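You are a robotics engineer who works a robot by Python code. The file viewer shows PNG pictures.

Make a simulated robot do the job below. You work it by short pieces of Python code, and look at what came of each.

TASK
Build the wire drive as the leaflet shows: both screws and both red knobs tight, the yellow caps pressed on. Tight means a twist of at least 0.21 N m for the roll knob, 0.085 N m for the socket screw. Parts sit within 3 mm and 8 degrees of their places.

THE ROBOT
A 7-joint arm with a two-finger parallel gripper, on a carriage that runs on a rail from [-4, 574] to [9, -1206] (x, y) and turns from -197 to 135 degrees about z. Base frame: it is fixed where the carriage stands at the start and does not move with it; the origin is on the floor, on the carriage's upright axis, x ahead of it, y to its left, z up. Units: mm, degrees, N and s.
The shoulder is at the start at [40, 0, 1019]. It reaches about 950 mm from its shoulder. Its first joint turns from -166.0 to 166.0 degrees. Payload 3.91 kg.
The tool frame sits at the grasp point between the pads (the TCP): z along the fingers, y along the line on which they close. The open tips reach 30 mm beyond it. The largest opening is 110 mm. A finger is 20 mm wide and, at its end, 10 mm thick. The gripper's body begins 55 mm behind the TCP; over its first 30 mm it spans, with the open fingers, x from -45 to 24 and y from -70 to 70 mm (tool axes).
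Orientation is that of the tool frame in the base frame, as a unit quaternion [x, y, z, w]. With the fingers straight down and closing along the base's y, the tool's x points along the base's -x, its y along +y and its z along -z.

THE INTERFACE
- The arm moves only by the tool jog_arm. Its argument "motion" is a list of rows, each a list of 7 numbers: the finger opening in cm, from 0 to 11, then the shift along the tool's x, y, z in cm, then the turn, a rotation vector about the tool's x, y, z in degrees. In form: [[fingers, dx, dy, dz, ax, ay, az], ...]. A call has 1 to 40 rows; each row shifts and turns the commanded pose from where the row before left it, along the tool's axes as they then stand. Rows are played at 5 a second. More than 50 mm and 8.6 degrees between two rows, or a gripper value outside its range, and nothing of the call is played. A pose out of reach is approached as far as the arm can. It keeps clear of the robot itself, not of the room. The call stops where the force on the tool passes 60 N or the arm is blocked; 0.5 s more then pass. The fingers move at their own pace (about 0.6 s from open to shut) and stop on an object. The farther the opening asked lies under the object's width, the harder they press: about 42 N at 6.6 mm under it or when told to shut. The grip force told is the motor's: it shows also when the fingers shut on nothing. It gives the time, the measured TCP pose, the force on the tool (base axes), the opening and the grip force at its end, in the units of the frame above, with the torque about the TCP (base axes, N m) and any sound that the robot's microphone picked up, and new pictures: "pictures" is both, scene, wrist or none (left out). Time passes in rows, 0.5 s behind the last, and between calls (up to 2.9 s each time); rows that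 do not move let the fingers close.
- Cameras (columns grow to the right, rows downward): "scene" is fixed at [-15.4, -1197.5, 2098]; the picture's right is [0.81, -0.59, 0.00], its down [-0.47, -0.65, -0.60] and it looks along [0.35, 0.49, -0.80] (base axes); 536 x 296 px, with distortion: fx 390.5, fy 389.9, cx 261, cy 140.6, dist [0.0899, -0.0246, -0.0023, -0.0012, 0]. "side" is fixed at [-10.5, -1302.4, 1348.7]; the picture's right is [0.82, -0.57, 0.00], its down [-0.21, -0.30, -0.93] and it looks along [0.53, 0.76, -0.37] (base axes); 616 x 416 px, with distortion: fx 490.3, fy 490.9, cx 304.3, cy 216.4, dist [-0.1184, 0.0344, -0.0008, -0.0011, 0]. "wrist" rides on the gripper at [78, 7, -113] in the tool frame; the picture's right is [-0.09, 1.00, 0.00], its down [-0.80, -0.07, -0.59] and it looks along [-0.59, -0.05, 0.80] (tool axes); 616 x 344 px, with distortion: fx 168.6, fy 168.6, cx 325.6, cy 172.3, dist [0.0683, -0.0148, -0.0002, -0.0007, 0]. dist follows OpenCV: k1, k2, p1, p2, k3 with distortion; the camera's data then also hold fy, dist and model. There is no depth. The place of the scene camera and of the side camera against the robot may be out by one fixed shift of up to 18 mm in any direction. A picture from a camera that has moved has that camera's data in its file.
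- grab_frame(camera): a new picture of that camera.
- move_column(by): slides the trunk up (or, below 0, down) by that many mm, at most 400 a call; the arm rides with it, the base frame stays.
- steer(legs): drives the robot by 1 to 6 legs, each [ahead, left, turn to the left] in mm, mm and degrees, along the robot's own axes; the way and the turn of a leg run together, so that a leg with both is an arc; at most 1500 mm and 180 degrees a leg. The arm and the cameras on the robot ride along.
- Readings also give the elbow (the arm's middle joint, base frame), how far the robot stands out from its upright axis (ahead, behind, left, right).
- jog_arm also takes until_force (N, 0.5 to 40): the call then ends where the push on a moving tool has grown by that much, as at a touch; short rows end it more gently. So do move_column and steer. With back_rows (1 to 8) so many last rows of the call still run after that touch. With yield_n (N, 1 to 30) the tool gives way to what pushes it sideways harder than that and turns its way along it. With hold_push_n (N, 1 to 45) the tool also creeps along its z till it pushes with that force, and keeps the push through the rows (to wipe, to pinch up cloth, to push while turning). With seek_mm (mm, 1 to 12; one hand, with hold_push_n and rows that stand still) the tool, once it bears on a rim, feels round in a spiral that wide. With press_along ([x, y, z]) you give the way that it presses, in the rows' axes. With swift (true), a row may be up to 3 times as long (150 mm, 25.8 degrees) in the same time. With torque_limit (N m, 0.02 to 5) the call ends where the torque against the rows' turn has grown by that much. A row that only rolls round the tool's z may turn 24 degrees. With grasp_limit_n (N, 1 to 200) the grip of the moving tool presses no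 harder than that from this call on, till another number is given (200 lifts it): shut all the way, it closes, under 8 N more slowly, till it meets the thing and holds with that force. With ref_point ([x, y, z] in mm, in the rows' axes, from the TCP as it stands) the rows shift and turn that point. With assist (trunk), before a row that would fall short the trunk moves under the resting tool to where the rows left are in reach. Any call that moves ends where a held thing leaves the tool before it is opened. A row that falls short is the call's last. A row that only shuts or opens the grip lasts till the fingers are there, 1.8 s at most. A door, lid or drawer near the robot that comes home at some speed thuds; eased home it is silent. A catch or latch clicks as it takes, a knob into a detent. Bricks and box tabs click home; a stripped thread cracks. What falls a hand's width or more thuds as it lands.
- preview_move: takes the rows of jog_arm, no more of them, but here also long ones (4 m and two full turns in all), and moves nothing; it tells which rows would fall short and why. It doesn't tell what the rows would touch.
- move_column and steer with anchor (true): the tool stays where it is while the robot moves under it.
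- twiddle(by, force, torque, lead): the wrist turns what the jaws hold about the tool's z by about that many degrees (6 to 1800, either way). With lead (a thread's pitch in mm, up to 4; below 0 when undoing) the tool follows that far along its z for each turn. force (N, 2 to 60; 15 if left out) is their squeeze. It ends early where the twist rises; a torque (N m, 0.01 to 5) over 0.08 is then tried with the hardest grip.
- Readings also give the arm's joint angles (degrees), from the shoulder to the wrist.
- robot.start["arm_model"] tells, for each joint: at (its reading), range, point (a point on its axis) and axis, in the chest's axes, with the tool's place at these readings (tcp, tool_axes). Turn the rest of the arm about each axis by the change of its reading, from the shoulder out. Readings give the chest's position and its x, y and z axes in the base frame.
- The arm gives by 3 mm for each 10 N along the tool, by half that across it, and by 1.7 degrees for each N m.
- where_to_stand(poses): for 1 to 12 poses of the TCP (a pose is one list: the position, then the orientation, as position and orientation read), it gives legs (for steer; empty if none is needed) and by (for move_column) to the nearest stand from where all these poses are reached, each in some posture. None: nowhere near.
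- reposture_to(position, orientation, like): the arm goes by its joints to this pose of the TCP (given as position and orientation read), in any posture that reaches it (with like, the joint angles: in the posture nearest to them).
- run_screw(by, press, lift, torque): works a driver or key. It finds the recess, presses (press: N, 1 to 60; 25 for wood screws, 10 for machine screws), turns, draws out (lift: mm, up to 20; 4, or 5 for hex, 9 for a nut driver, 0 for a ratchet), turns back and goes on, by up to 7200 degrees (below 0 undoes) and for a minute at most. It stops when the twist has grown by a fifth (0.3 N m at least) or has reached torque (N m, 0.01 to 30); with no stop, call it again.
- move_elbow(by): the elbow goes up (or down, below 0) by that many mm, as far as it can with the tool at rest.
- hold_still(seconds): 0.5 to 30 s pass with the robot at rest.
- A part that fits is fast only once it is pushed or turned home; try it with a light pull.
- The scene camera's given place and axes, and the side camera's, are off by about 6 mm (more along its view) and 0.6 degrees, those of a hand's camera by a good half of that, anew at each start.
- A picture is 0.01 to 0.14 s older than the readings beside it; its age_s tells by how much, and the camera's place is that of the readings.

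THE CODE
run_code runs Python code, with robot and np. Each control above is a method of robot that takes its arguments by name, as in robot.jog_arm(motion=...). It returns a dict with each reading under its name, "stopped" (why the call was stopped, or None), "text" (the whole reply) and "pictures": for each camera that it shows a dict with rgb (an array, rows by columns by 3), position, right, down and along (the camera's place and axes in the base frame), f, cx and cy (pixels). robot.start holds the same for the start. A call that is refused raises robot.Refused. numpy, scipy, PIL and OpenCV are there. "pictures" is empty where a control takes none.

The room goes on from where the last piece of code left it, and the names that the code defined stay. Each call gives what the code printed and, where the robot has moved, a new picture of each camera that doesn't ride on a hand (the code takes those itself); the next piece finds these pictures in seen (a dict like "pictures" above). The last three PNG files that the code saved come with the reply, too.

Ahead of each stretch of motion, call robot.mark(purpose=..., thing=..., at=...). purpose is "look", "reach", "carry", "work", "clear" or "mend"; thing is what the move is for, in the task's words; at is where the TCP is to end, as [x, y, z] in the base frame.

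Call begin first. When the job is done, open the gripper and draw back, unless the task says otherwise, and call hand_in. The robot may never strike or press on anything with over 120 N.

Request:
begin()

```text
The code runs in /workdir/runs/start0.
time: 0.0
position: [-12.0, -422.5, 1144.6]
orientation: [0.0, 1.0, 0.0, 0.0]
wrist_force: [-0.1, -0.4, 0.2]
wrist_torque: [-0.01, 0.02, -0.02]
opening: 110.1
grip_force: 0.1
joint angles: [62.6, 5.4, -37.0, 98.9, 3.3, 76.8, -100.3]
elbow: [52.2, -67.5, 1395.1]
trunk travel left (down, up): [-464.0, 126.0]
robot x, y, heading: [0.8, 0.9, -0.2]
stands out: [209.0, 209.0, 785.0, 1416.0]
chest position: [-0.6, 0.4, 1019.5]
chest axes: [[1.0, 0.0, 0.0], [0.0, 1.0, 0.0], [0.0, 0.0, 1.0]]
at 0 s; pictures: scene, side
```

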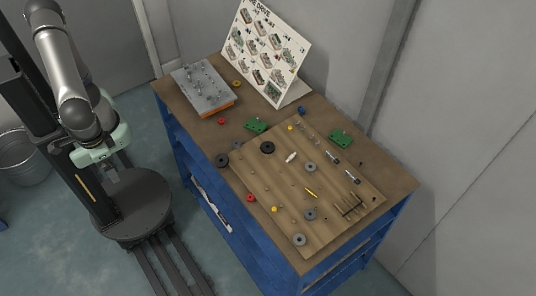

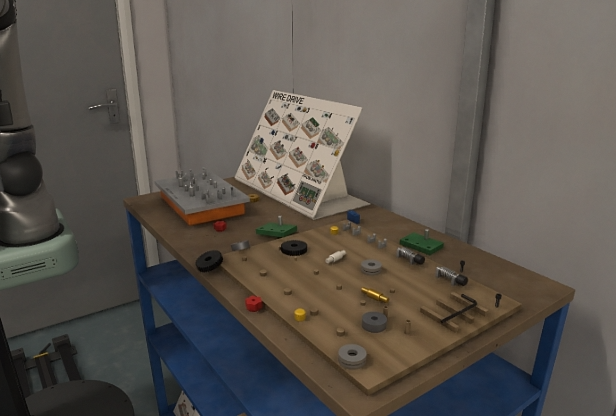

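```python
import numpy as np, cv2
from PIL import Image
print(robot.start.keys())
for k,v in robot.start.items():
    if k!='pictures': print(k, v)
print({k:{a:(b if a!='rgb' else b.shape) for a,b in v.items()} for k,v in robot.start['pictures'].items()})
def up(rgb,box,s,name):
    x0,y0,x1,y1=box
    im=cv2.resize(np.ascontiguousarray(rgb[y0:y1,x0:x1]),None,fx=s,fy=s,interpolation=cv2.INTER_CUBIC)
    Image.fromarray(im).save(name)
P=robot.start['pictures']
up(P['side']['rgb'],(220,80,380,230),7,'a.png')
up(P['side']['rgb'],(130,150,590,410),3,'b.png')
up(P['scene']['rgb'],(140,0,430,296),4,'c.png')
```

```text
dict_keys(['stopped', 'text', 'time', 'position', 'orientation', 'wrist_force', 'wrist_torque', 'opening', 'grip_force', 'joint angles', 'elbow', 'trunk travel left (down, up)', 'robot x, y, heading', 'stands out', 'chest position', 'chest axes', 'pictures', 'arm_model'])
stopped None
text time: 0.0
position: [-12.0, -422.5, 1144.6]
orientation: [0.0, 1.0, 0.0, 0.0]
wrist_force: [-0.1, -0.4, 0.2]
wrist_torque: [-0.01, 0.02, -0.02]
opening: 110.1
grip_force: 0.1
joint angles: [62.6, 5.4, -37.0, 98.9, 3.3, 76.8, -100.3]
elbow: [52.2, -67.5, 1395.1]
trunk travel left (down, up): [-464.0, 126.0]
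robot x, y, heading: [0.8, 0.9, -0.2]
stands out: [209.0, 209.0, 785.0, 1416.0]
chest position: [-0.6, 0.4, 1019.5]
chest axes: [[1.0, 0.0, 0.0], [0.0, 1.0, 0.0], [0.0, 0.0, 1.0]]
time 0.0
position [-12.0, -422.5, 1144.6]
orientation [0.0, 1.0, 0.0, 0.0]
wrist_force [-0.1, -0.4, 0.2]
wrist_torque [-0.01, 0.02, -0.02]
opening 110.1
grip_force 0.1
joint angles [62.6, 5.4, -37.0, 98.9, 3.3, 76.8, -100.3]
elbow [52.2, -67.5, 1395.1]
trunk travel left (down, up) [-464.0, 126.0]
robot x, y, heading [0.8, 0.9, -0.2]
stands out [209.0, 209.0, 785.0, 1416.0]
chest position [-0.6, 0.4, 1019.5]
chest axes [[1.0, 0.0, 0.0], [0.0, 1.0, 0.0], [0.0, 0.0, 1.0]]
arm_model {'at': [62.59, 5.36, -37.05, 98.89, 3.31, 76.84, -100.28], 'range': [[-164.0, 164.0], [-84.0, 118.0], [-147.0, 147.0], [2.0, 147.0], [-164.0, 164.0], [-115.0, 115.0], [-172.0, 172.0]], 'point': [[40.0, 0.0, -160.0], [40.0, 0.0, 0.0], [44.9, -9.5, 113.5], [50.0, -68.7, 375.5], [30.6, -187.9, 386.1], [-12.0, -422.5, 330.3], [-12.0, -422.5, 260.3]], 'axis': [[0.0, 0.0, -1.0], [0.8878, 0.4603, 0.0], [0.043, -0.083, 0.9956], [0.9847, -0.1651, -0.0563], [-0.1737, -0.9582, -0.2275], [0.984, -0.1784, -0.0001], [-0.0001, 0.0, -1.0]], 'slides': [False, False, False, False, False, False, False], 'tcp': [-12.0, -422.5, 125.3], 'tool_axes': [[-1.0, 0.0, 0.0001], [0.0, 1.0, 0.0], [-0.0001, 0.0, -1.0]]}
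{'scene': {'position': array([  -15.4, -1197.5,  2098. ]), 'right': array([ 0.8096, -0.587 ,  0.    ]), 'down': array([-0.4699, -0.6481, -0.5993]), 'along': array([ 0.3517,  0.4852, -0.8006]), 'f': 390.5, 'cx': 261.0, 'cy': 140.6, 'fy': 389.9, 'dist': array([ 0.0899, -0.0246, -0.0023, -0.0012,  0.    ]), 'model': 'radial', 'age_s': 0.042, 'rgb': (296, 536, 3)}, 'wrist': {'position': array([ -89.8, -415.5, 1257.4]), 'right': array([ 8.87e-02,  9.96e-01, -8.00e-04]), 'down': array([ 0.8012, -0.0708,  0.5941]), 'along': array([ 0.5917, -0.0534, -0.8043]), 'f': 168.6, 'cx': 325.6, 'cy': 172.3, 'fy': 168.6, 'dist': array([ 0.0683, -0.0148, -0.0002, -0.0007,  0.    ]), 'model': 'radial', 'age_s': 0.033, 'rgb': (344, 616, 3)}, 'side': {'position': array([  -10.5, -1302.4,  1348.7]), 'right': array([ 0.822 , -0.5695,  0.    ]), 'down': array([-0.2098, -0.3029, -0.9296]), 'along': array([ 0.5294,  0.7641, -0.3685]), 'f': 490.3, 'cx': 304.3, 'cy': 216.4, 'fy': 490.9, 'dist': array([-0.1184,  0.0344, -0.0008, -0.0011,  0.    ]), 'model': 'radial', 'age_s': 0.03, 'rgb': (416, 616, 3)}}
at 0 s; pictures: a.png, b.png, c.png
```

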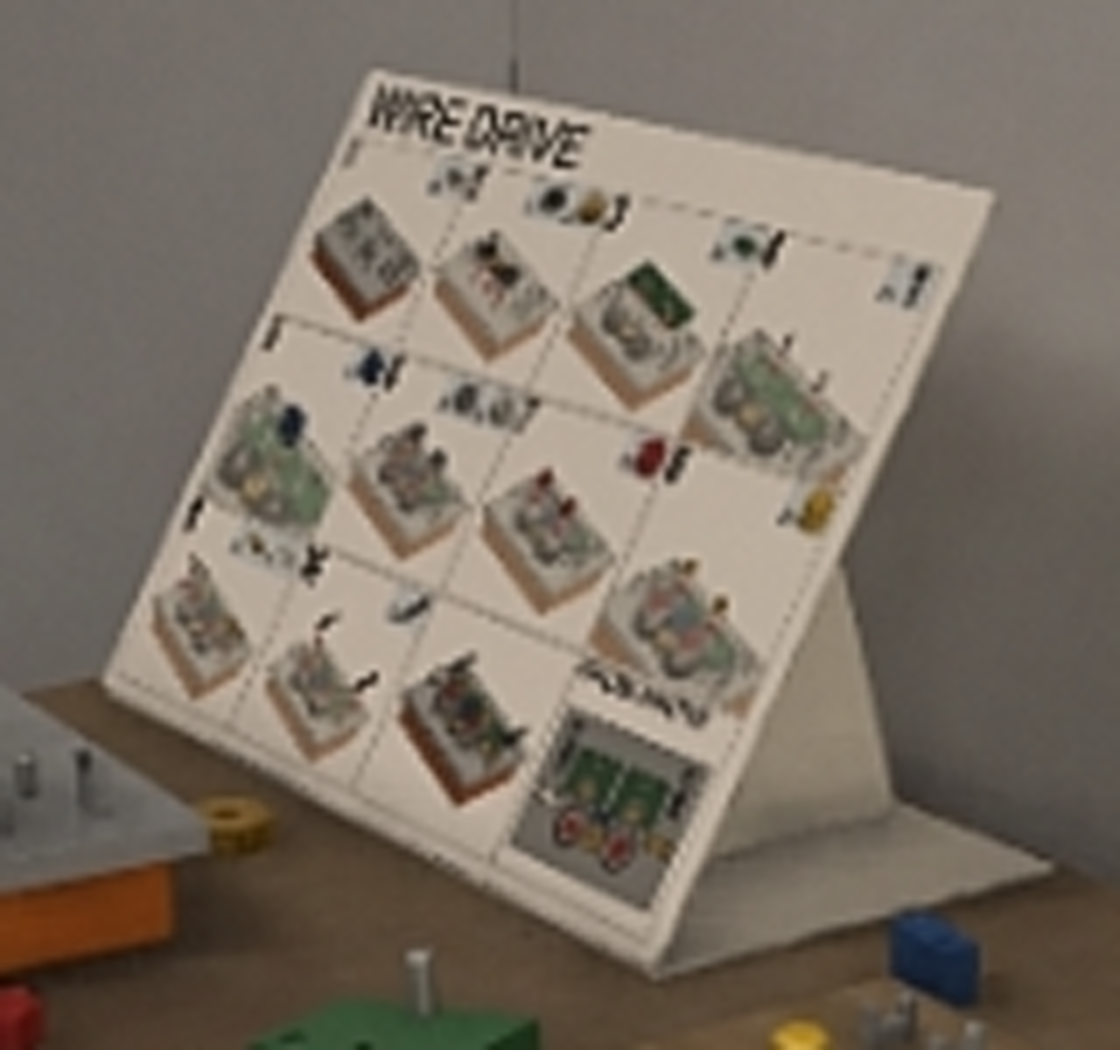

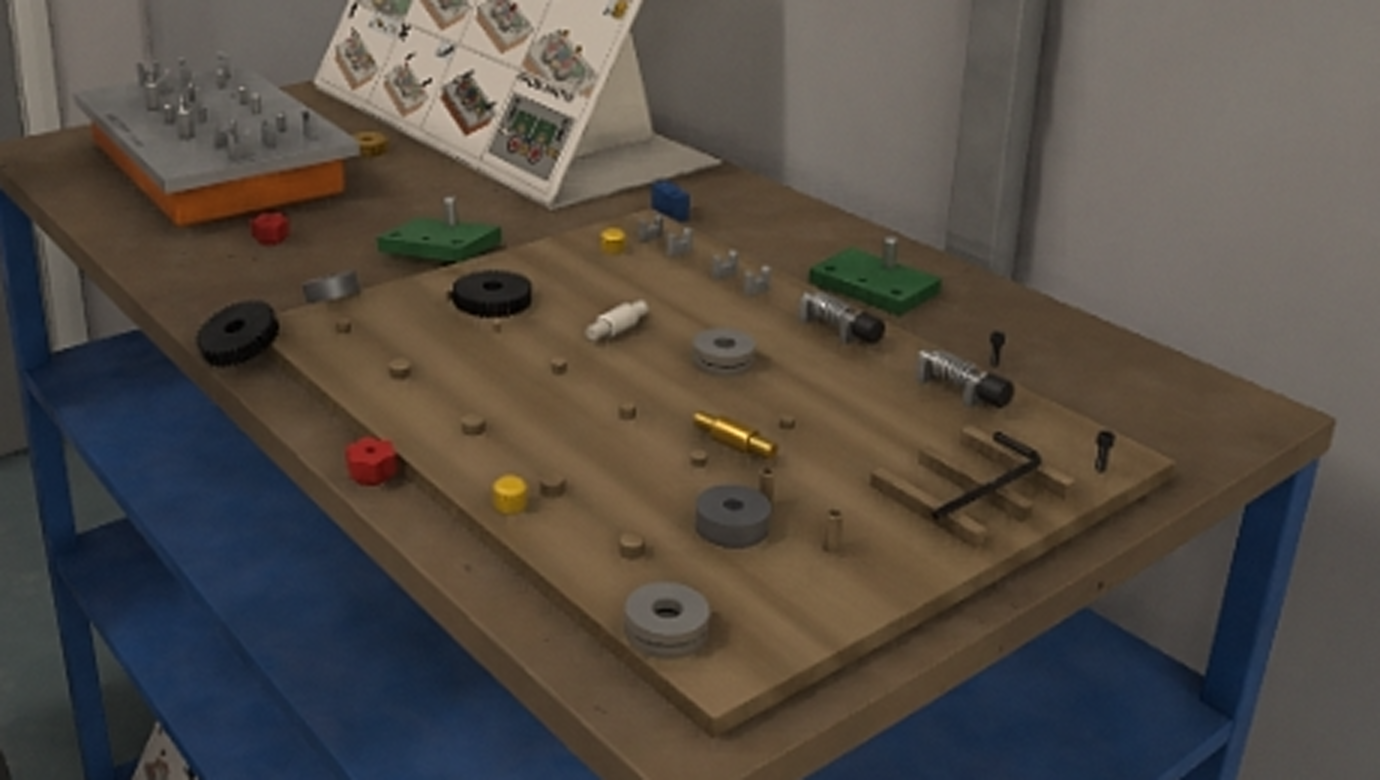

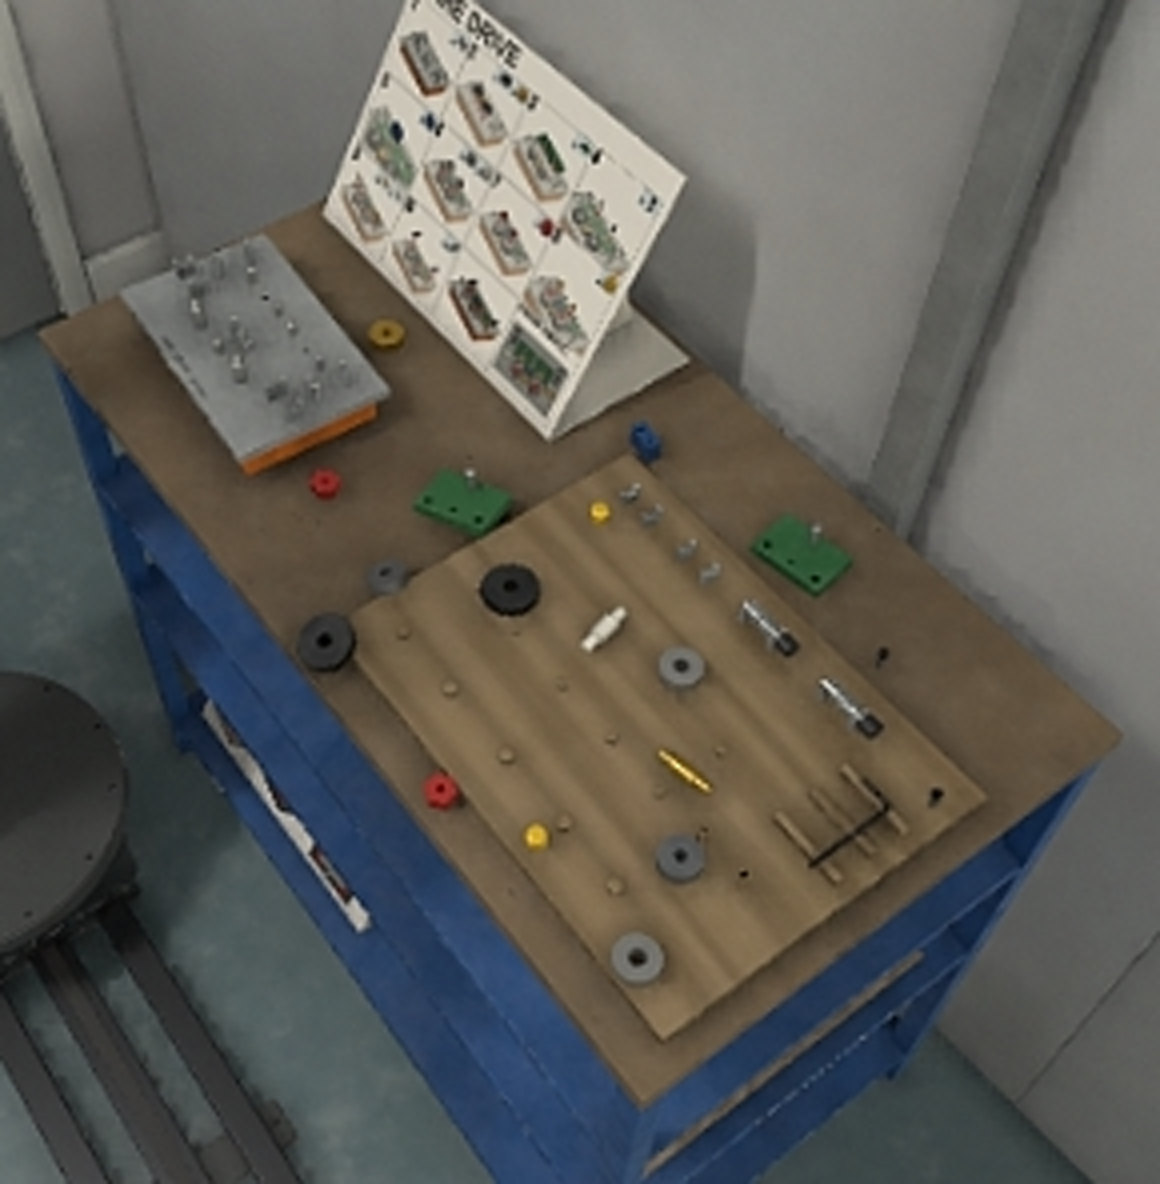

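```python
from scipy.spatial.transform import Rotation as Rot
from scipy.optimize import least_squares
np.set_printoptions(precision=2,suppress=True,linewidth=160)
def grab(cam,n=1):
    acc=None
    for i in range(n):
        r=robot.grab_frame(camera=cam); p=r['pictures'][cam]
        acc=p['rgb'].astype(float) if acc is None else acc+p['rgb']
    p=dict(p); p['rgb']=np.clip(acc/n+.5,0,255).astype(np.uint8); p['acc']=acc/n
    return p
def Kof(p): return np.array([[p['f'],0,p['cx']],[0,p.get('fy',p['f']),p['cy']],[0,0,1.]])
def Rof(p):
    R=np.array([p['right'],p['down'],p['along']],float).T
    u,s,vt=np.linalg.svd(R); return u@vt
def ray(p,uv):
    n=cv2.undistortPointsIter(np.array([[uv]],float),Kof(p),np.array(p['dist'],float),None,None,(3,50,1e-9))[0,0]
    d=Rof(p)@np.array([n[0],n[1],1.]); return np.array(p['position'],float),d/np.linalg.norm(d)
def proj(p,X):
    X=np.atleast_2d(np.array(X,float)); Xc=(X-p['position'])@Rof(p)
    uv,_=cv2.projectPoints(Xc,np.zeros(3),np.zeros(3),Kof(p),np.array(p['dist'],float)); return uv[:,0]
def onz(p,uv,z):
    o,d=ray(p,uv); return o+d*(z-o[2])/d[2]
def tri(obs):
    A=np.zeros((3,3));b=np.zeros(3);rs=[]
    for p,uv in obs:
        o,d=ray(p,uv);M=np.eye(3)-np.outer(d,d);A+=M;b+=M@o;rs.append((o,M))
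    X=np.linalg.solve(A,b); return X,[round(float(np.linalg.norm(M@(X-o))),1) for o,M in rs]
S0=grab('scene',8); D0=grab('side',8); W0=grab('wrist',1)
print(robot.grab_frame(camera='side')['text'])
def sc(u,v): return ((u+.5)/4-.5+140,(v+.5)/4-.5)
def sd(u,v): return ((u+.5)/3-.5+130,(v+.5)/3-.5+150)
pts={'tableFR':((1120,738),(1335,420)),'trayNR':((664,1030),(717,718)),'trayFR':((987,795),(1172,463)),
'roll1':((638,957),(667,607)),'roll2':((681,665),(723,342)),'prs':((681,856),(733,504)),'red1':((441,786),(371,450)),
'red2':((325,480),(270,220)),'gear1':((510,585),(492,286)),'gear2':((325,639),(235,326)),'plateNR':((243,459),(165,183)),'plateFR':((388,393),(358,148)),
'leafBR':((550,436),(551,205)),'leafBL':((323,213),(315,80)),'ygear':((387,331),(368,138)),'cap1':((537,833),(510,485)),'cap2':((599,509),(612,234)),'plateNL':((122,295),(75,97))}
for k,(a,b) in pts.items(): print(k,*tri([(S0,sc(*a)),(D0,sd(*b))]))
print('leafTR',*tri([(S0,sc(686,178)),(D0,(220+994/7,80+193/7))]))
up(D0['rgb'],(220,80,380,230),7,'a.png')
up(W0['rgb'],(0,0,616,344),2,'b.png')
up(D0['rgb'],(140,155,320,280),7,'c.png')
```

```text
taken
tableFR [ 857.2  -950.83  888.35] [2.2, 2.2]
trayNR [ 362.82 -917.58  883.73] [1.0, 1.0]
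trayFR [ 716.46 -922.9   894.55] [0.4, 0.4]
roll1 [ 375.61 -865.7   908.86] [0.3, 0.3]
roll2 [ 582.13 -674.66  911.11] [0.1, 0.1]
prs [ 459.84 -819.23  910.63] [0.3, 0.3]
red1 [ 338.85 -642.31  897.98] [0.5, 0.5]
red2 [ 441.89 -293.29  900.79] [0.7, 0.7]
gear1 [ 511.84 -509.14  906.78] [0.3, 0.3]
gear2 [ 338.26 -455.78  902.26] [1.1, 1.1]
plateNR [ 376.7  -247.41  932.75] [3.3, 3.3]
plateFR [ 544.25 -255.65  930.12] [0.8, 0.8]
leafBR [ 665.74 -368.87  887.64] [1.3, 1.3]
leafBL [657.72  49.67 894.18] [0.6, 0.6]
ygear [ 609.97 -152.54  896.56] [0.9, 0.9]
cap1 [ 376.51 -730.66  906.86] [0.1, 0.1]
cap2 [ 635.72 -488.1   909.67] [0.1, 0.1]
plateNL [393.09  25.8  930.32] [1.7, 1.7]
leafTR [ 808.7  -373.97 1153.17] [0.5, 0.5]
at 0 s; pictures: a.png, b.png, c.png
```

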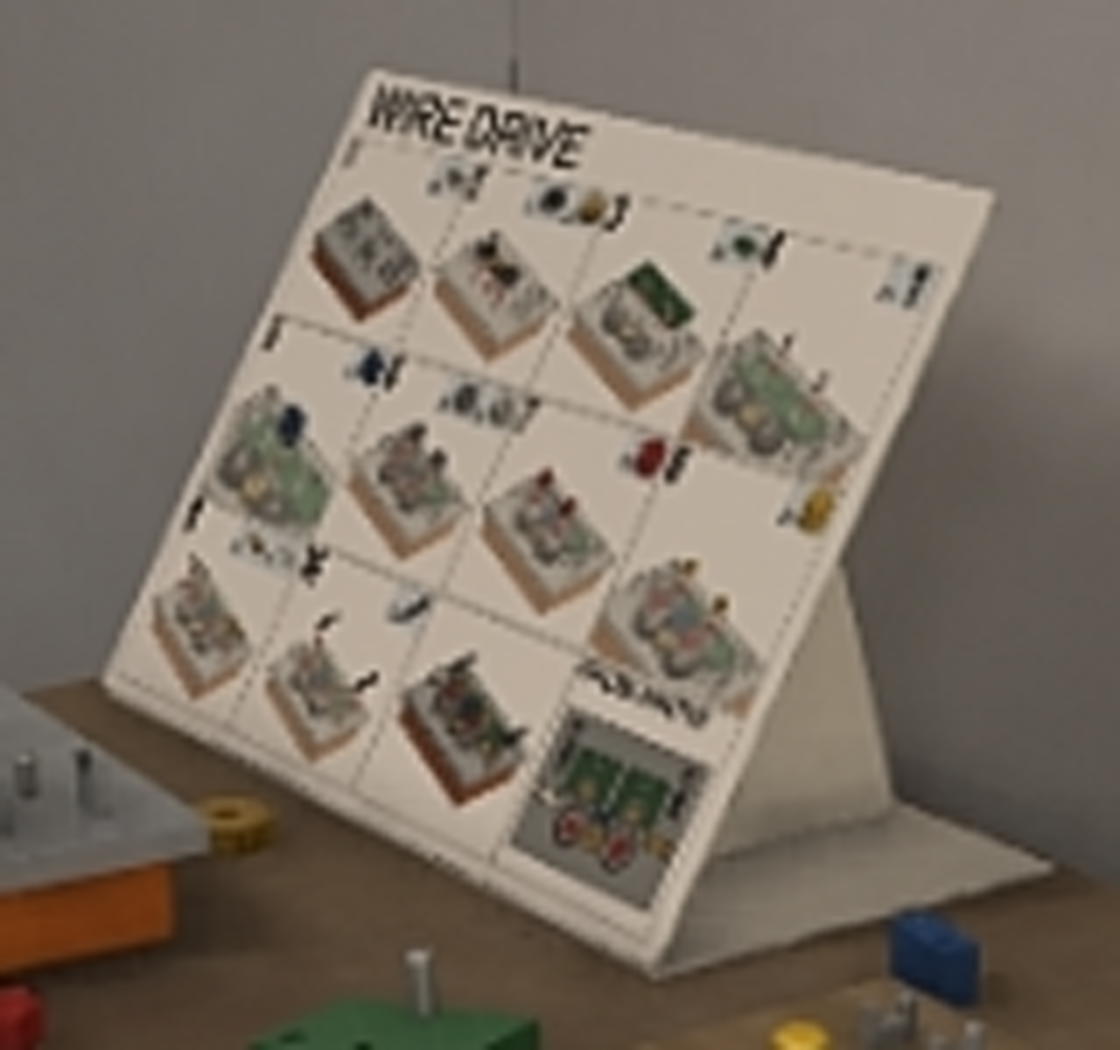

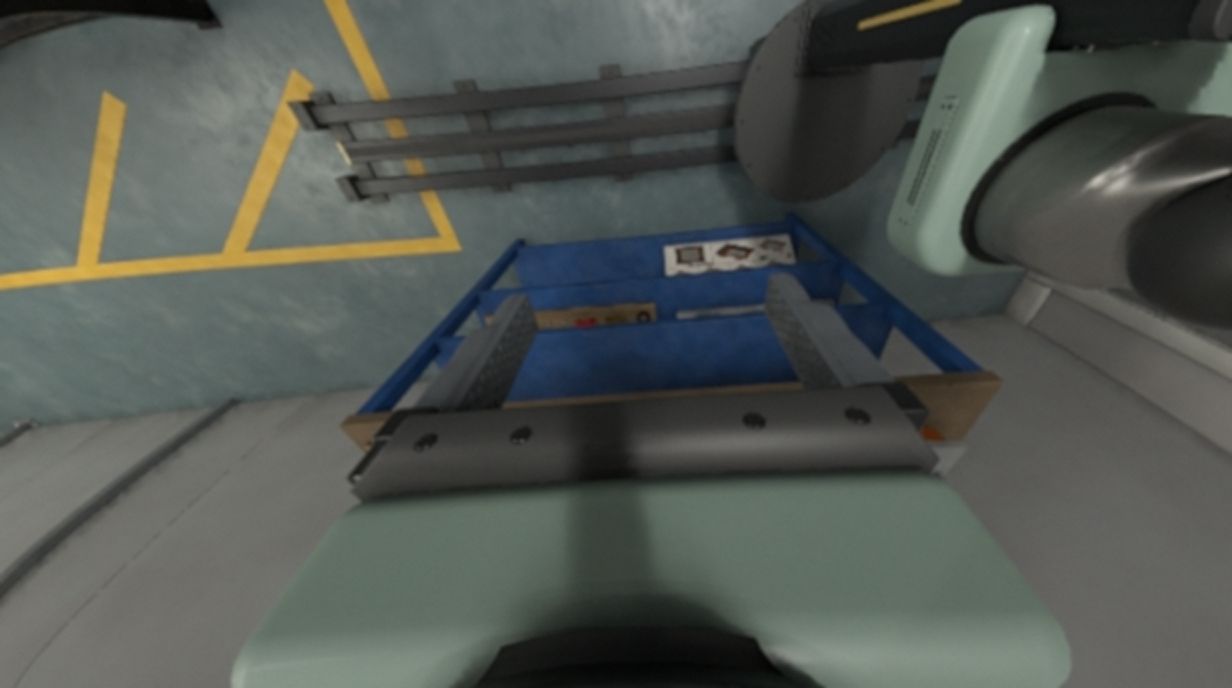

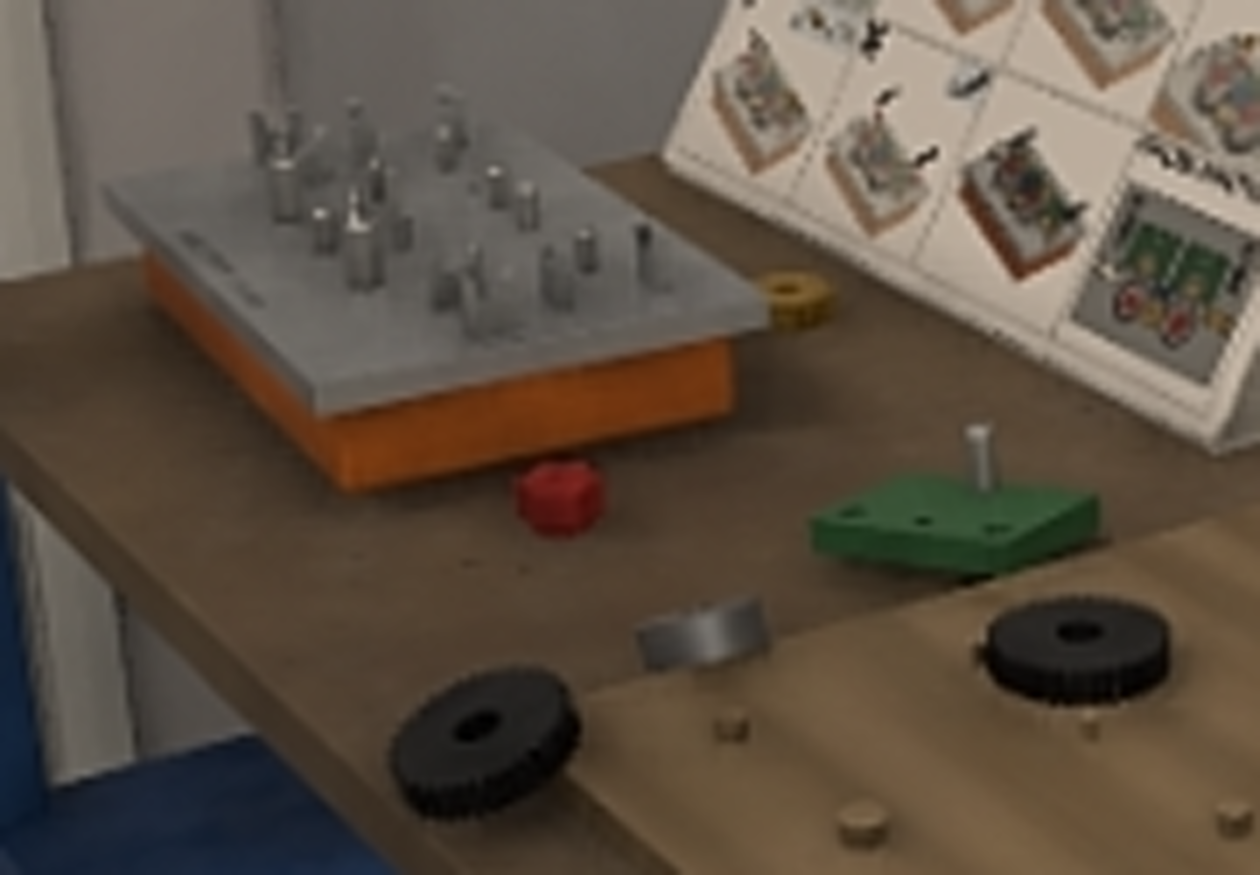

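```python
from scipy.spatial.transform import Slerp
class St: pass
G=St(); G.last=robot.start; G.p=np.array(robot.start['position'],float); G.R=Rot.from_quat(robot.start['orientation']); G.g=11.0; G.log=[]
RD=Rot.from_quat([0,1,0,0])
def ori(yaw=0,pitch=0,roll=0):
    # yaw about base z; pitch>0 tips fingers toward (yawed) +x ; roll about (yawed) base x
    return Rot.from_euler('z',yaw,degrees=True)*Rot.from_euler('x',roll,degrees=True)*Rot.from_euler('y',-pitch,degrees=True)*RD
def meas(r=None):
    r=r or G.last; return np.array(r['position'],float),Rot.from_quat(r['orientation'])
def mkposes(wps,p0=None,R0=None,g0=None,smooth=True):
    p=G.p.copy() if p0 is None else np.array(p0,float); R=G.R if R0 is None else R0; g=G.g if g0 is None else g0
    P=[p];Q=[R];Gs=[g]
    for w in wps:
        p1=np.array(w.get('p',p),float);R1=w.get('R',R);g1=w.get('g',g);v=w.get('v',42);wv=w.get('w',7.5)
        n=max(1,w.get('n',0),int(np.ceil(max(np.linalg.norm(p1-p)/v,np.degrees((R.inv()*R1).magnitude())/wv)-1e-6)))
        rv=(R.inv()*R1).as_rotvec()
        for i in range(1,n+1):
            t=i/n;P.append(p+(p1-p)*t);Q.append(R*Rot.from_rotvec(rv*t));Gs.append(g+(g1-g)*t)
        p,R,g=p1,R1,g1
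    if smooth and len(P)>2:
        P=[P[0]]+P+[P[-1]]*2;Q=[Q[0]]+Q+[Q[-1]]*2;Gs=[Gs[0]]+Gs+[Gs[-1]]*2
        P2=[];Q2=[];G2=[]
        for i in range(1,len(P)-1):
            P2.append(.2*P[i-1]+.6*P[i]+.2*P[i+1])
            Q2.append(Q[i]*Rot.from_rotvec(.2*(Q[i].inv()*Q[i-1]).as_rotvec()+.2*(Q[i].inv()*Q[i+1]).as_rotvec()));G2.append(Gs[i])
        return list(zip(P2,Q2,G2))
    return list(zip(P,Q,Gs))[1:]
def torows(poses,p0=None,R0=None):
    p=G.p if p0 is None else p0;R=G.R if R0 is None else R0;rows=[]
    for p1,R1,g in poses:
        rows.append([float(np.clip(g,0,11))]+[float(x) for x in R.inv().apply(p1-p)/10]+[float(x) for x in np.degrees((R.inv()*R1).as_rotvec())]);p,R=p1,R1
    return rows
def rep(r,full=False):
    p,R=meas(r)
    print('t',r['time'],'pos',p,'cmd-err',p-G.p,'rot-err',np.degrees((R*G.R.inv()).as_rotvec()),'F',r['wrist_force'],'T',r['wrist_torque'],'open',r['opening'],'grip',r['grip_force'],'stopped',r['stopped'])
    print('   J',r['joint angles'],'trunk',r['trunk travel left (down, up)'])
    known=('time','position','orientation','wrist_force','wrist_torque','opening','grip_force','joint angles','elbow','trunk travel','robot x','stands out','chest')
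    for l in r['text'].split('\n'):
        if full or not l.startswith(known): print('   >',l)
def sync():
    G.p,G.R=meas()
def play(poses,quiet=False,**kw):
    r=None
    for i in range(0,len(poses),40):
        ch=poses[i:i+40]
        r=robot.jog_arm(motion=torows(ch),**kw);G.last=r
        G.p,G.R,G.g=ch[-1][0].copy(),ch[-1][1],ch[-1][2]
        if not quiet: rep(r)
        G.log.append((G.p.copy(),G.R,r['position'],r['orientation']))
        if r['stopped'] or 'hold_push_n' in kw or 'yield_n' in kw:
            sync()
            if r['stopped']: break
    return r
def go(*wps,smooth=True,**kw): return play(mkposes(wps,smooth=smooth),**kw)
def prev(*wps):
    rows=torows(mkposes(wps,smooth=False)); r=robot.preview_move(motion=rows[:40]); print(len(rows),r['text'])
CAM=np.array([78,7,-113.])
def tcp_for_cam(c,R): return np.array(c,float)-R.apply(CAM)
LB=np.array([662,-160,890.]);LU=np.array([0.474,0.0,0.88]);LN=np.array([-0.88,0,0.474])
R1=ori(0,50); c1=LB+LU*170+LN*200; p1=tcp_for_cam(c1,R1)
print(c1,p1,'tip dist',(p1+R1.apply([0,0,30])-LB)@LN)
prev(dict(p=[330,-330,1150],R=ori(0,15)),dict(p=p1,R=R1))
```

```text
[ 566.58 -160.   1134.4 ] [ 703.28 -167.   1121.52] tip dist 44.04799114024551
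19 every row is in reach
at 0 s; pictures: scene, side
```

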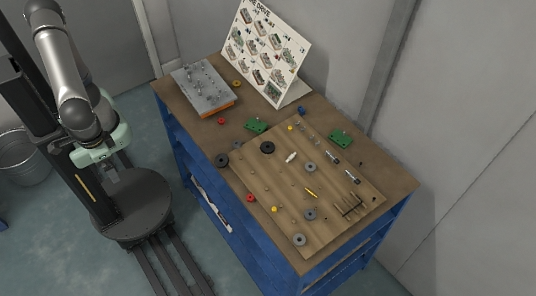

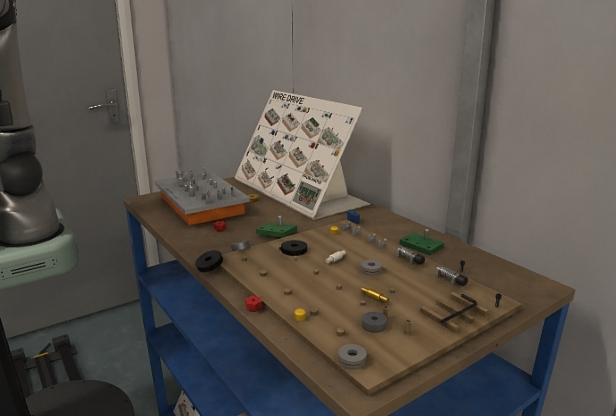

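```python
robot.mark(purpose='look',thing='leaflet',at=[703,-167,1122])
r=go(dict(p=[250,-350,1140],R=ori(0,0)),dict(p=[480,-170,1100],R=ori(0,12)))
W1=grab('wrist',4)
up(W1['rgb'],(0,0,616,344),2,'a.png')
print(W1['position'],W1['right'],W1['down'],W1['along'])
```

```text
t 4.0 pos [ 479.1 -170.8 1099.6] cmd-err [-0.9 -0.8 -0.4] rot-err [0.   0.07 0.  ] F [0.0, 0.3, 0.2] T [0.01, 0.02, 0.0] open 110.1 grip 0.0 stopped None
   J [21.1, 6.8, -2.2, 103.7, 5.7, 58.7, -25.8] trunk [-464.0, 126.0]
   > joints allow a turn about the tool's z of: [200.0, -150.0]
[ 380.4 -163.8 1195.4] [0.09 1.   0.02] [ 0.66 -0.07  0.75] [ 0.74 -0.05 -0.67]
at 4 s; pictures: scene, side, a.png
```

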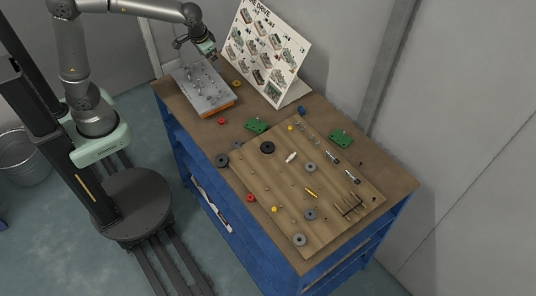

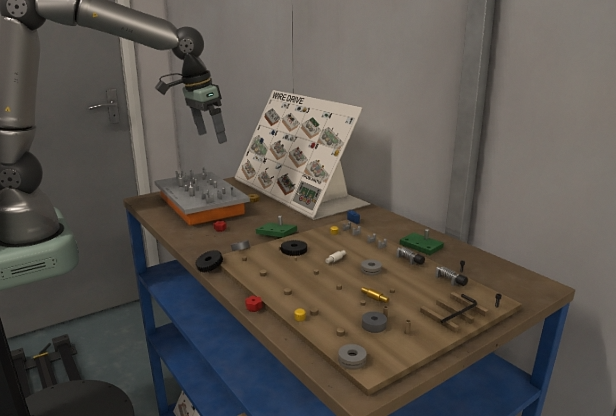

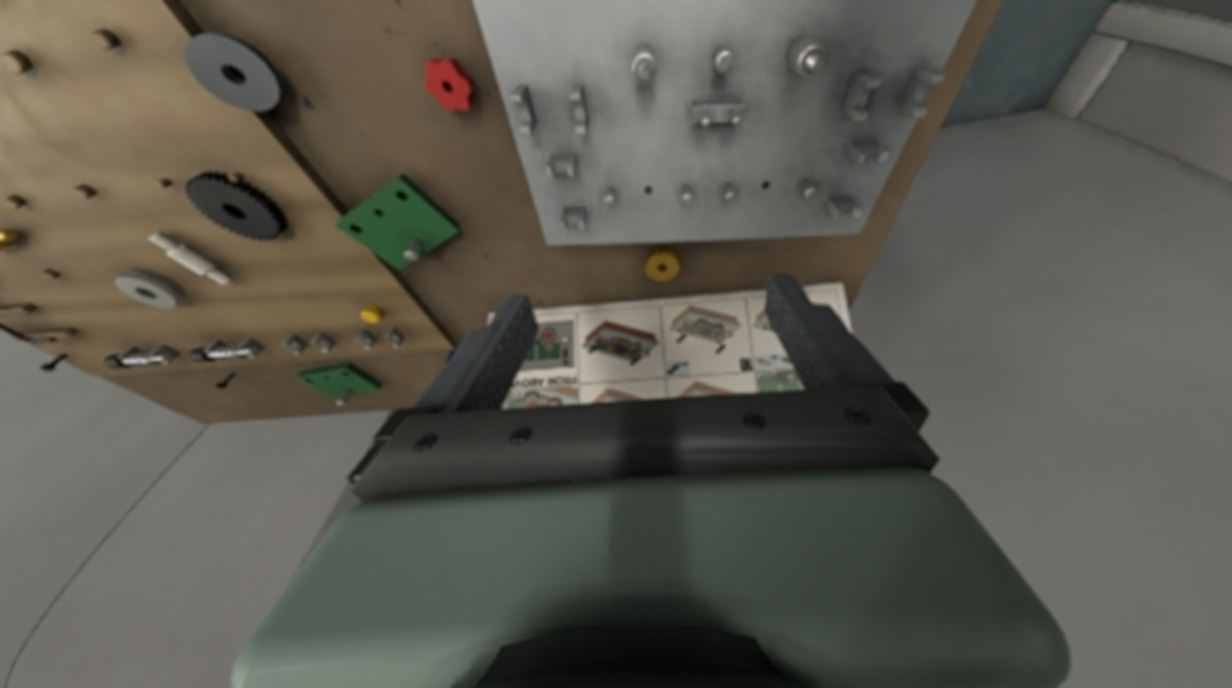

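```python
R1=ori(0,55); c1=LB+LU*165+LN*185; p1=tcp_for_cam(c1,R1)
print(c1,p1,'tip dist',(p1+R1.apply([0,0,30])-LB)@LN)
r=go(dict(p=p1,R=R1,v=35))
W2=grab('wrist',8)
def rect(p,o,eu,ev,ur,vr,s,name=None,interp=cv2.INTER_CUBIC,gain=1.0):
    us=np.arange(ur[0],ur[1],1/s);vs=np.arange(vr[0],vr[1],1/s)
    U,V=np.meshgrid(us,vs);X=np.array(o,float)+U[...,None]*np.array(eu,float)+V[...,None]*np.array(ev,float)
    Xc=(X-p['position'])@Rof(p);x=Xc[...,0]/Xc[...,2];y=Xc[...,1]/Xc[...,2];r2=x*x+y*y
    k1,k2,p1_,p2_,k3=p['dist'];f=1+k1*r2+k2*r2*r2
    xd=x*f+2*p1_*x*y+p2_*(r2+2*x*x);yd=y*f+p1_*(r2+2*y*y)+2*p2_*x*y
    mx=(xd*p['f']+p['cx']).astype(np.float32);my=(yd*p['fy']+p['cy']).astype(np.float32)
    mx[(Xc[...,2]<=0)|(r2>5)]=-100
    im=np.clip(cv2.remap(np.float32(p.get('acc',p['rgb'])),mx,my,interp)*gain,0,255).astype(np.uint8)
    if name: Image.fromarray(im).save(name)
    return im
up(W2['rgb'],(0,0,616,344),2,'a.png')
rect(W2,LB,[0,-1,0],-LU,(-220,220),(-310,-80),3.5,'b.png');
```

```text
[ 577.41 -160.   1122.89] [ 714.71 -167.   1121.97] tip dist 33.78421152824334
t 6.2 pos [ 716.  -168.4 1121.1] cmd-err [ 1.29 -1.4  -0.87] rot-err [-0.05 -0.03 -0.15] F [-0.2, -0.2, 0.0] T [0.0, 0.01, -0.01] open 110.1 grip 0.0 stopped None
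   J [28.8, 24.9, 14.3, 89.6, 35.4, 16.0, -48.5] trunk [-464.0, 126.0]
   > joints allow a turn about the tool's z of: [240.0, -200.0]
at 6 s; pictures: scene, side, a.png, b.png
```

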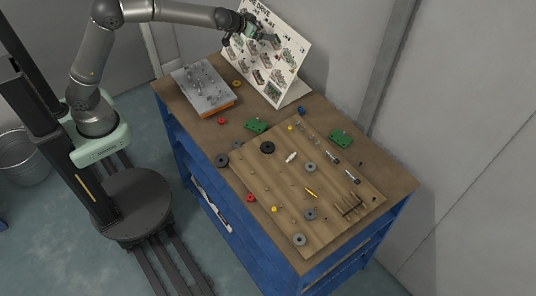

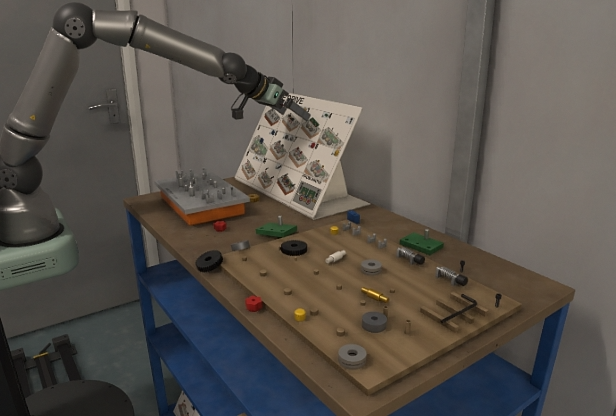

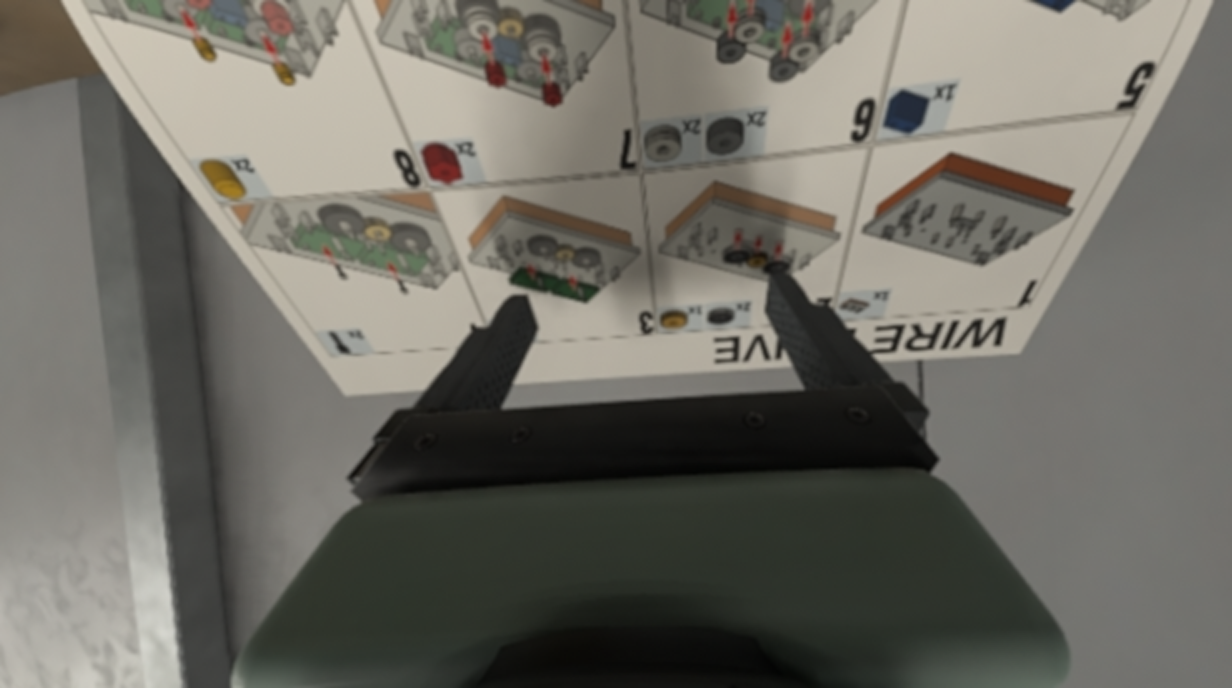

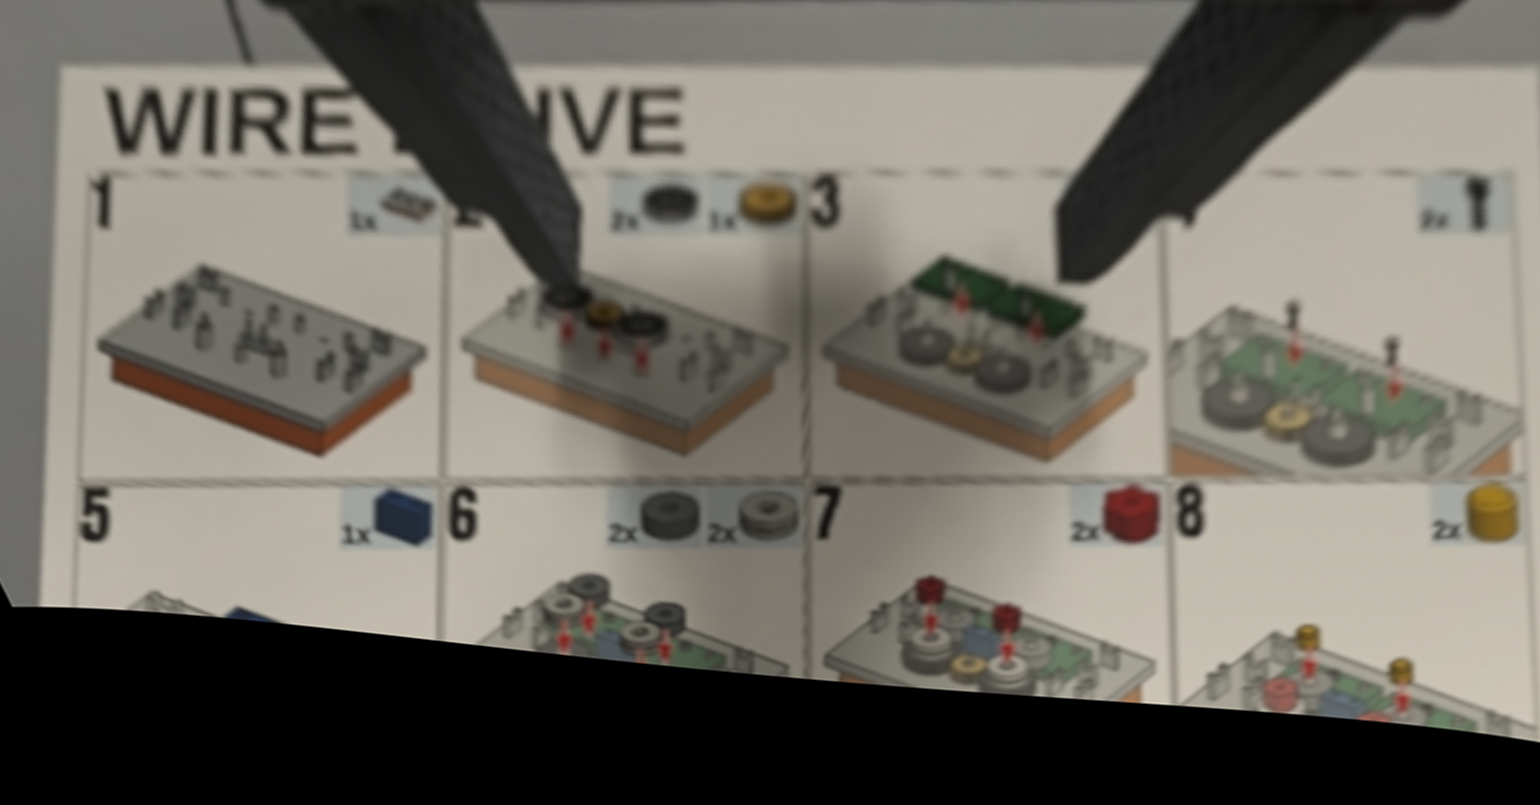

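```python
R2=ori(0,52); c2=LB+LU*112+LN*182; p2=tcp_for_cam(c2,R2)
R3=ori(0,46); c3=LB+LU*52+LN*184; p3=tcp_for_cam(c3,R3)
for c,p,R in((c2,p2,R2),(c3,p3,R3)): print(c,p,'tip dist',(p+R.apply([0,0,30])-LB)@LN)
robot.mark(purpose='look',thing='leaflet',at=[round(x) for x in p3])
r=go(dict(p=p2,R=R2,v=30)); W3=grab('wrist',8)
r=go(dict(p=p3,R=R3,v=30)); W4=grab('wrist',8)
rect(W3,LB,[0,-1,0],-LU,(-220,230),(-200,-60),3.5,'a.png',gain=1.2);
rect(W4,LB,[0,-1,0],-LU,(-220,230),(-130,10),3.5,'b.png',gain=1.2);
```

```text
[ 554.93 -160.   1074.83] [ 691.99 -167.   1066.72] tip dist 27.813122561600757
[ 524.73 -160.   1022.98] [ 660.2  -167.   1000.59] tip dist 25.137010408747386
t 7.4 pos [ 692.7 -166.5 1068.5] cmd-err [0.71 0.5  1.78] rot-err [-0.16  0.05 -0.2 ] F [-0.2, 0.5, 0.0] T [-0.01, -0.02, 0.03] open 110.1 grip 0.1 stopped None
   J [33.7, 25.5, 19.6, 96.9, 37.7, 11.4, -53.7] trunk [-464.0, 126.0]
   > joints allow a turn about the tool's z of: [250.0, -210.0]
t 8.9 pos [ 659.3 -167.5  999.9] cmd-err [-0.9  -0.5  -0.69] rot-err [ 0.15 -0.26 -0.06] F [0.2, -0.4, -0.8] T [0.01, -0.01, -0.02] open 110.1 grip 0.1 stopped None
   J [37.4, 27.4, 22.8, 104.2, 37.7, 8.0, -56.5] trunk [-464.0, 126.0]
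   > joints allow a turn about the tool's z of: [260.0, -210.0]
at 9 s; pictures: scene, side, a.png, b.png
```

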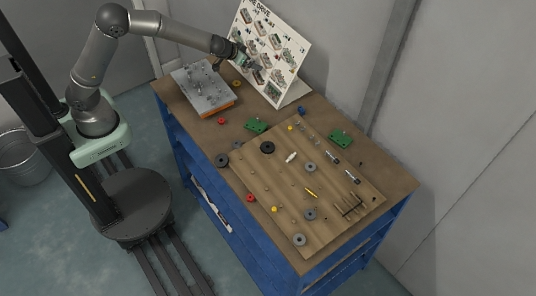

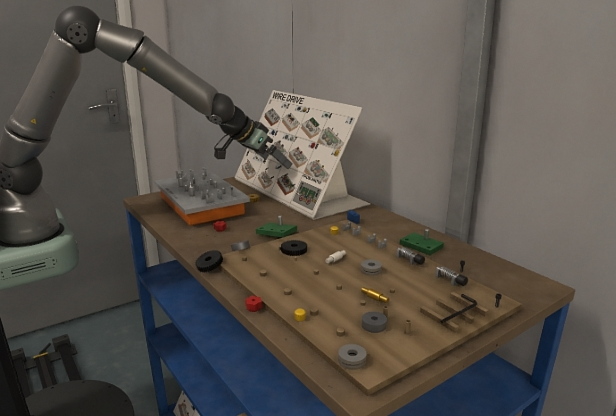

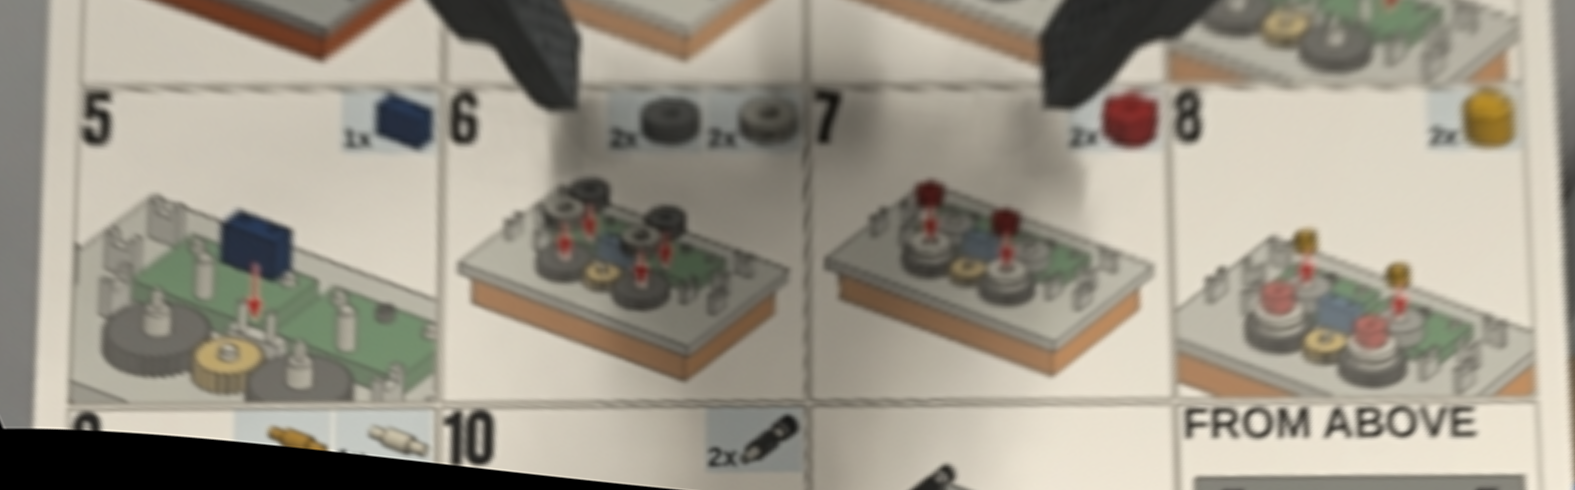

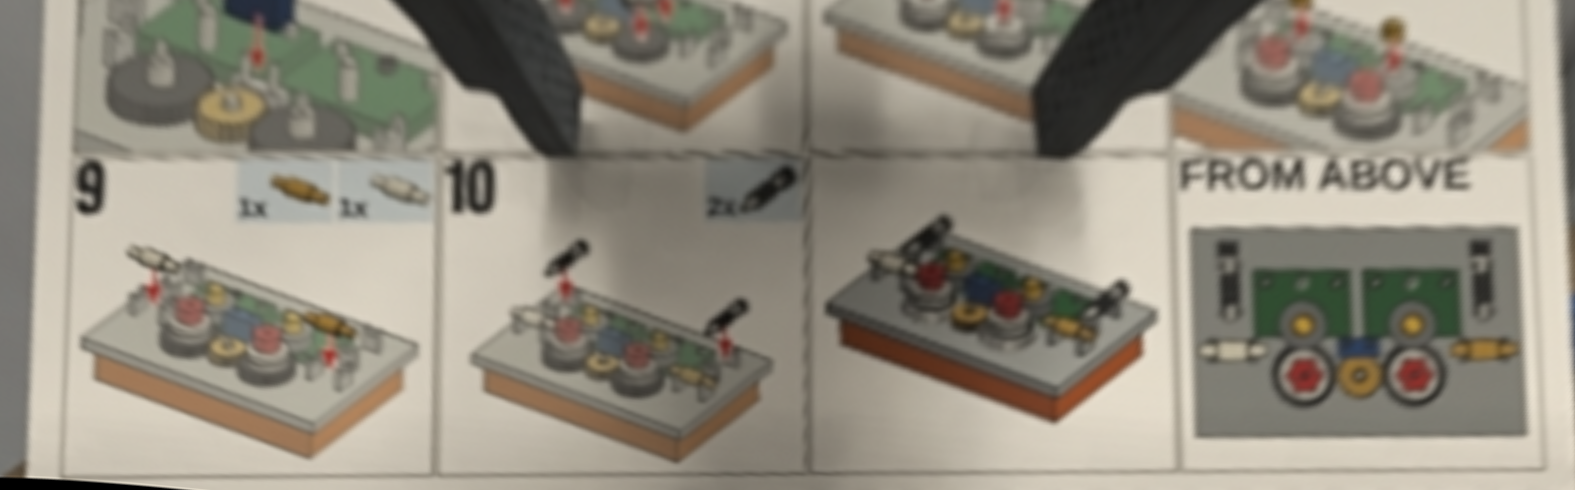

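```python
def sharp(im,s=3,a=1.2):
    b=cv2.GaussianBlur(im.astype(np.float32),(0,0),s); return np.clip(im+a*(im-b),0,255).astype(np.uint8)
def save(im,n): Image.fromarray(im).save(n)
save(sharp(rect(W4,LB,[0,-1,0],-LU,(110,225),(-75,5),12,gain=1.2),10),'a.png')
save(sharp(rect(W3,LB,[0,-1,0],-LU,(-205,-90),(-178,-80),11,gain=1.2),10),'b.png')
save(sharp(rect(W2,LB,[0,-1,0],-LU,(5,222),(-265,-170),7,gain=1.3),7),'c.png')
```

```text
at 9 s; pictures: a.png, b.png, c.png
```

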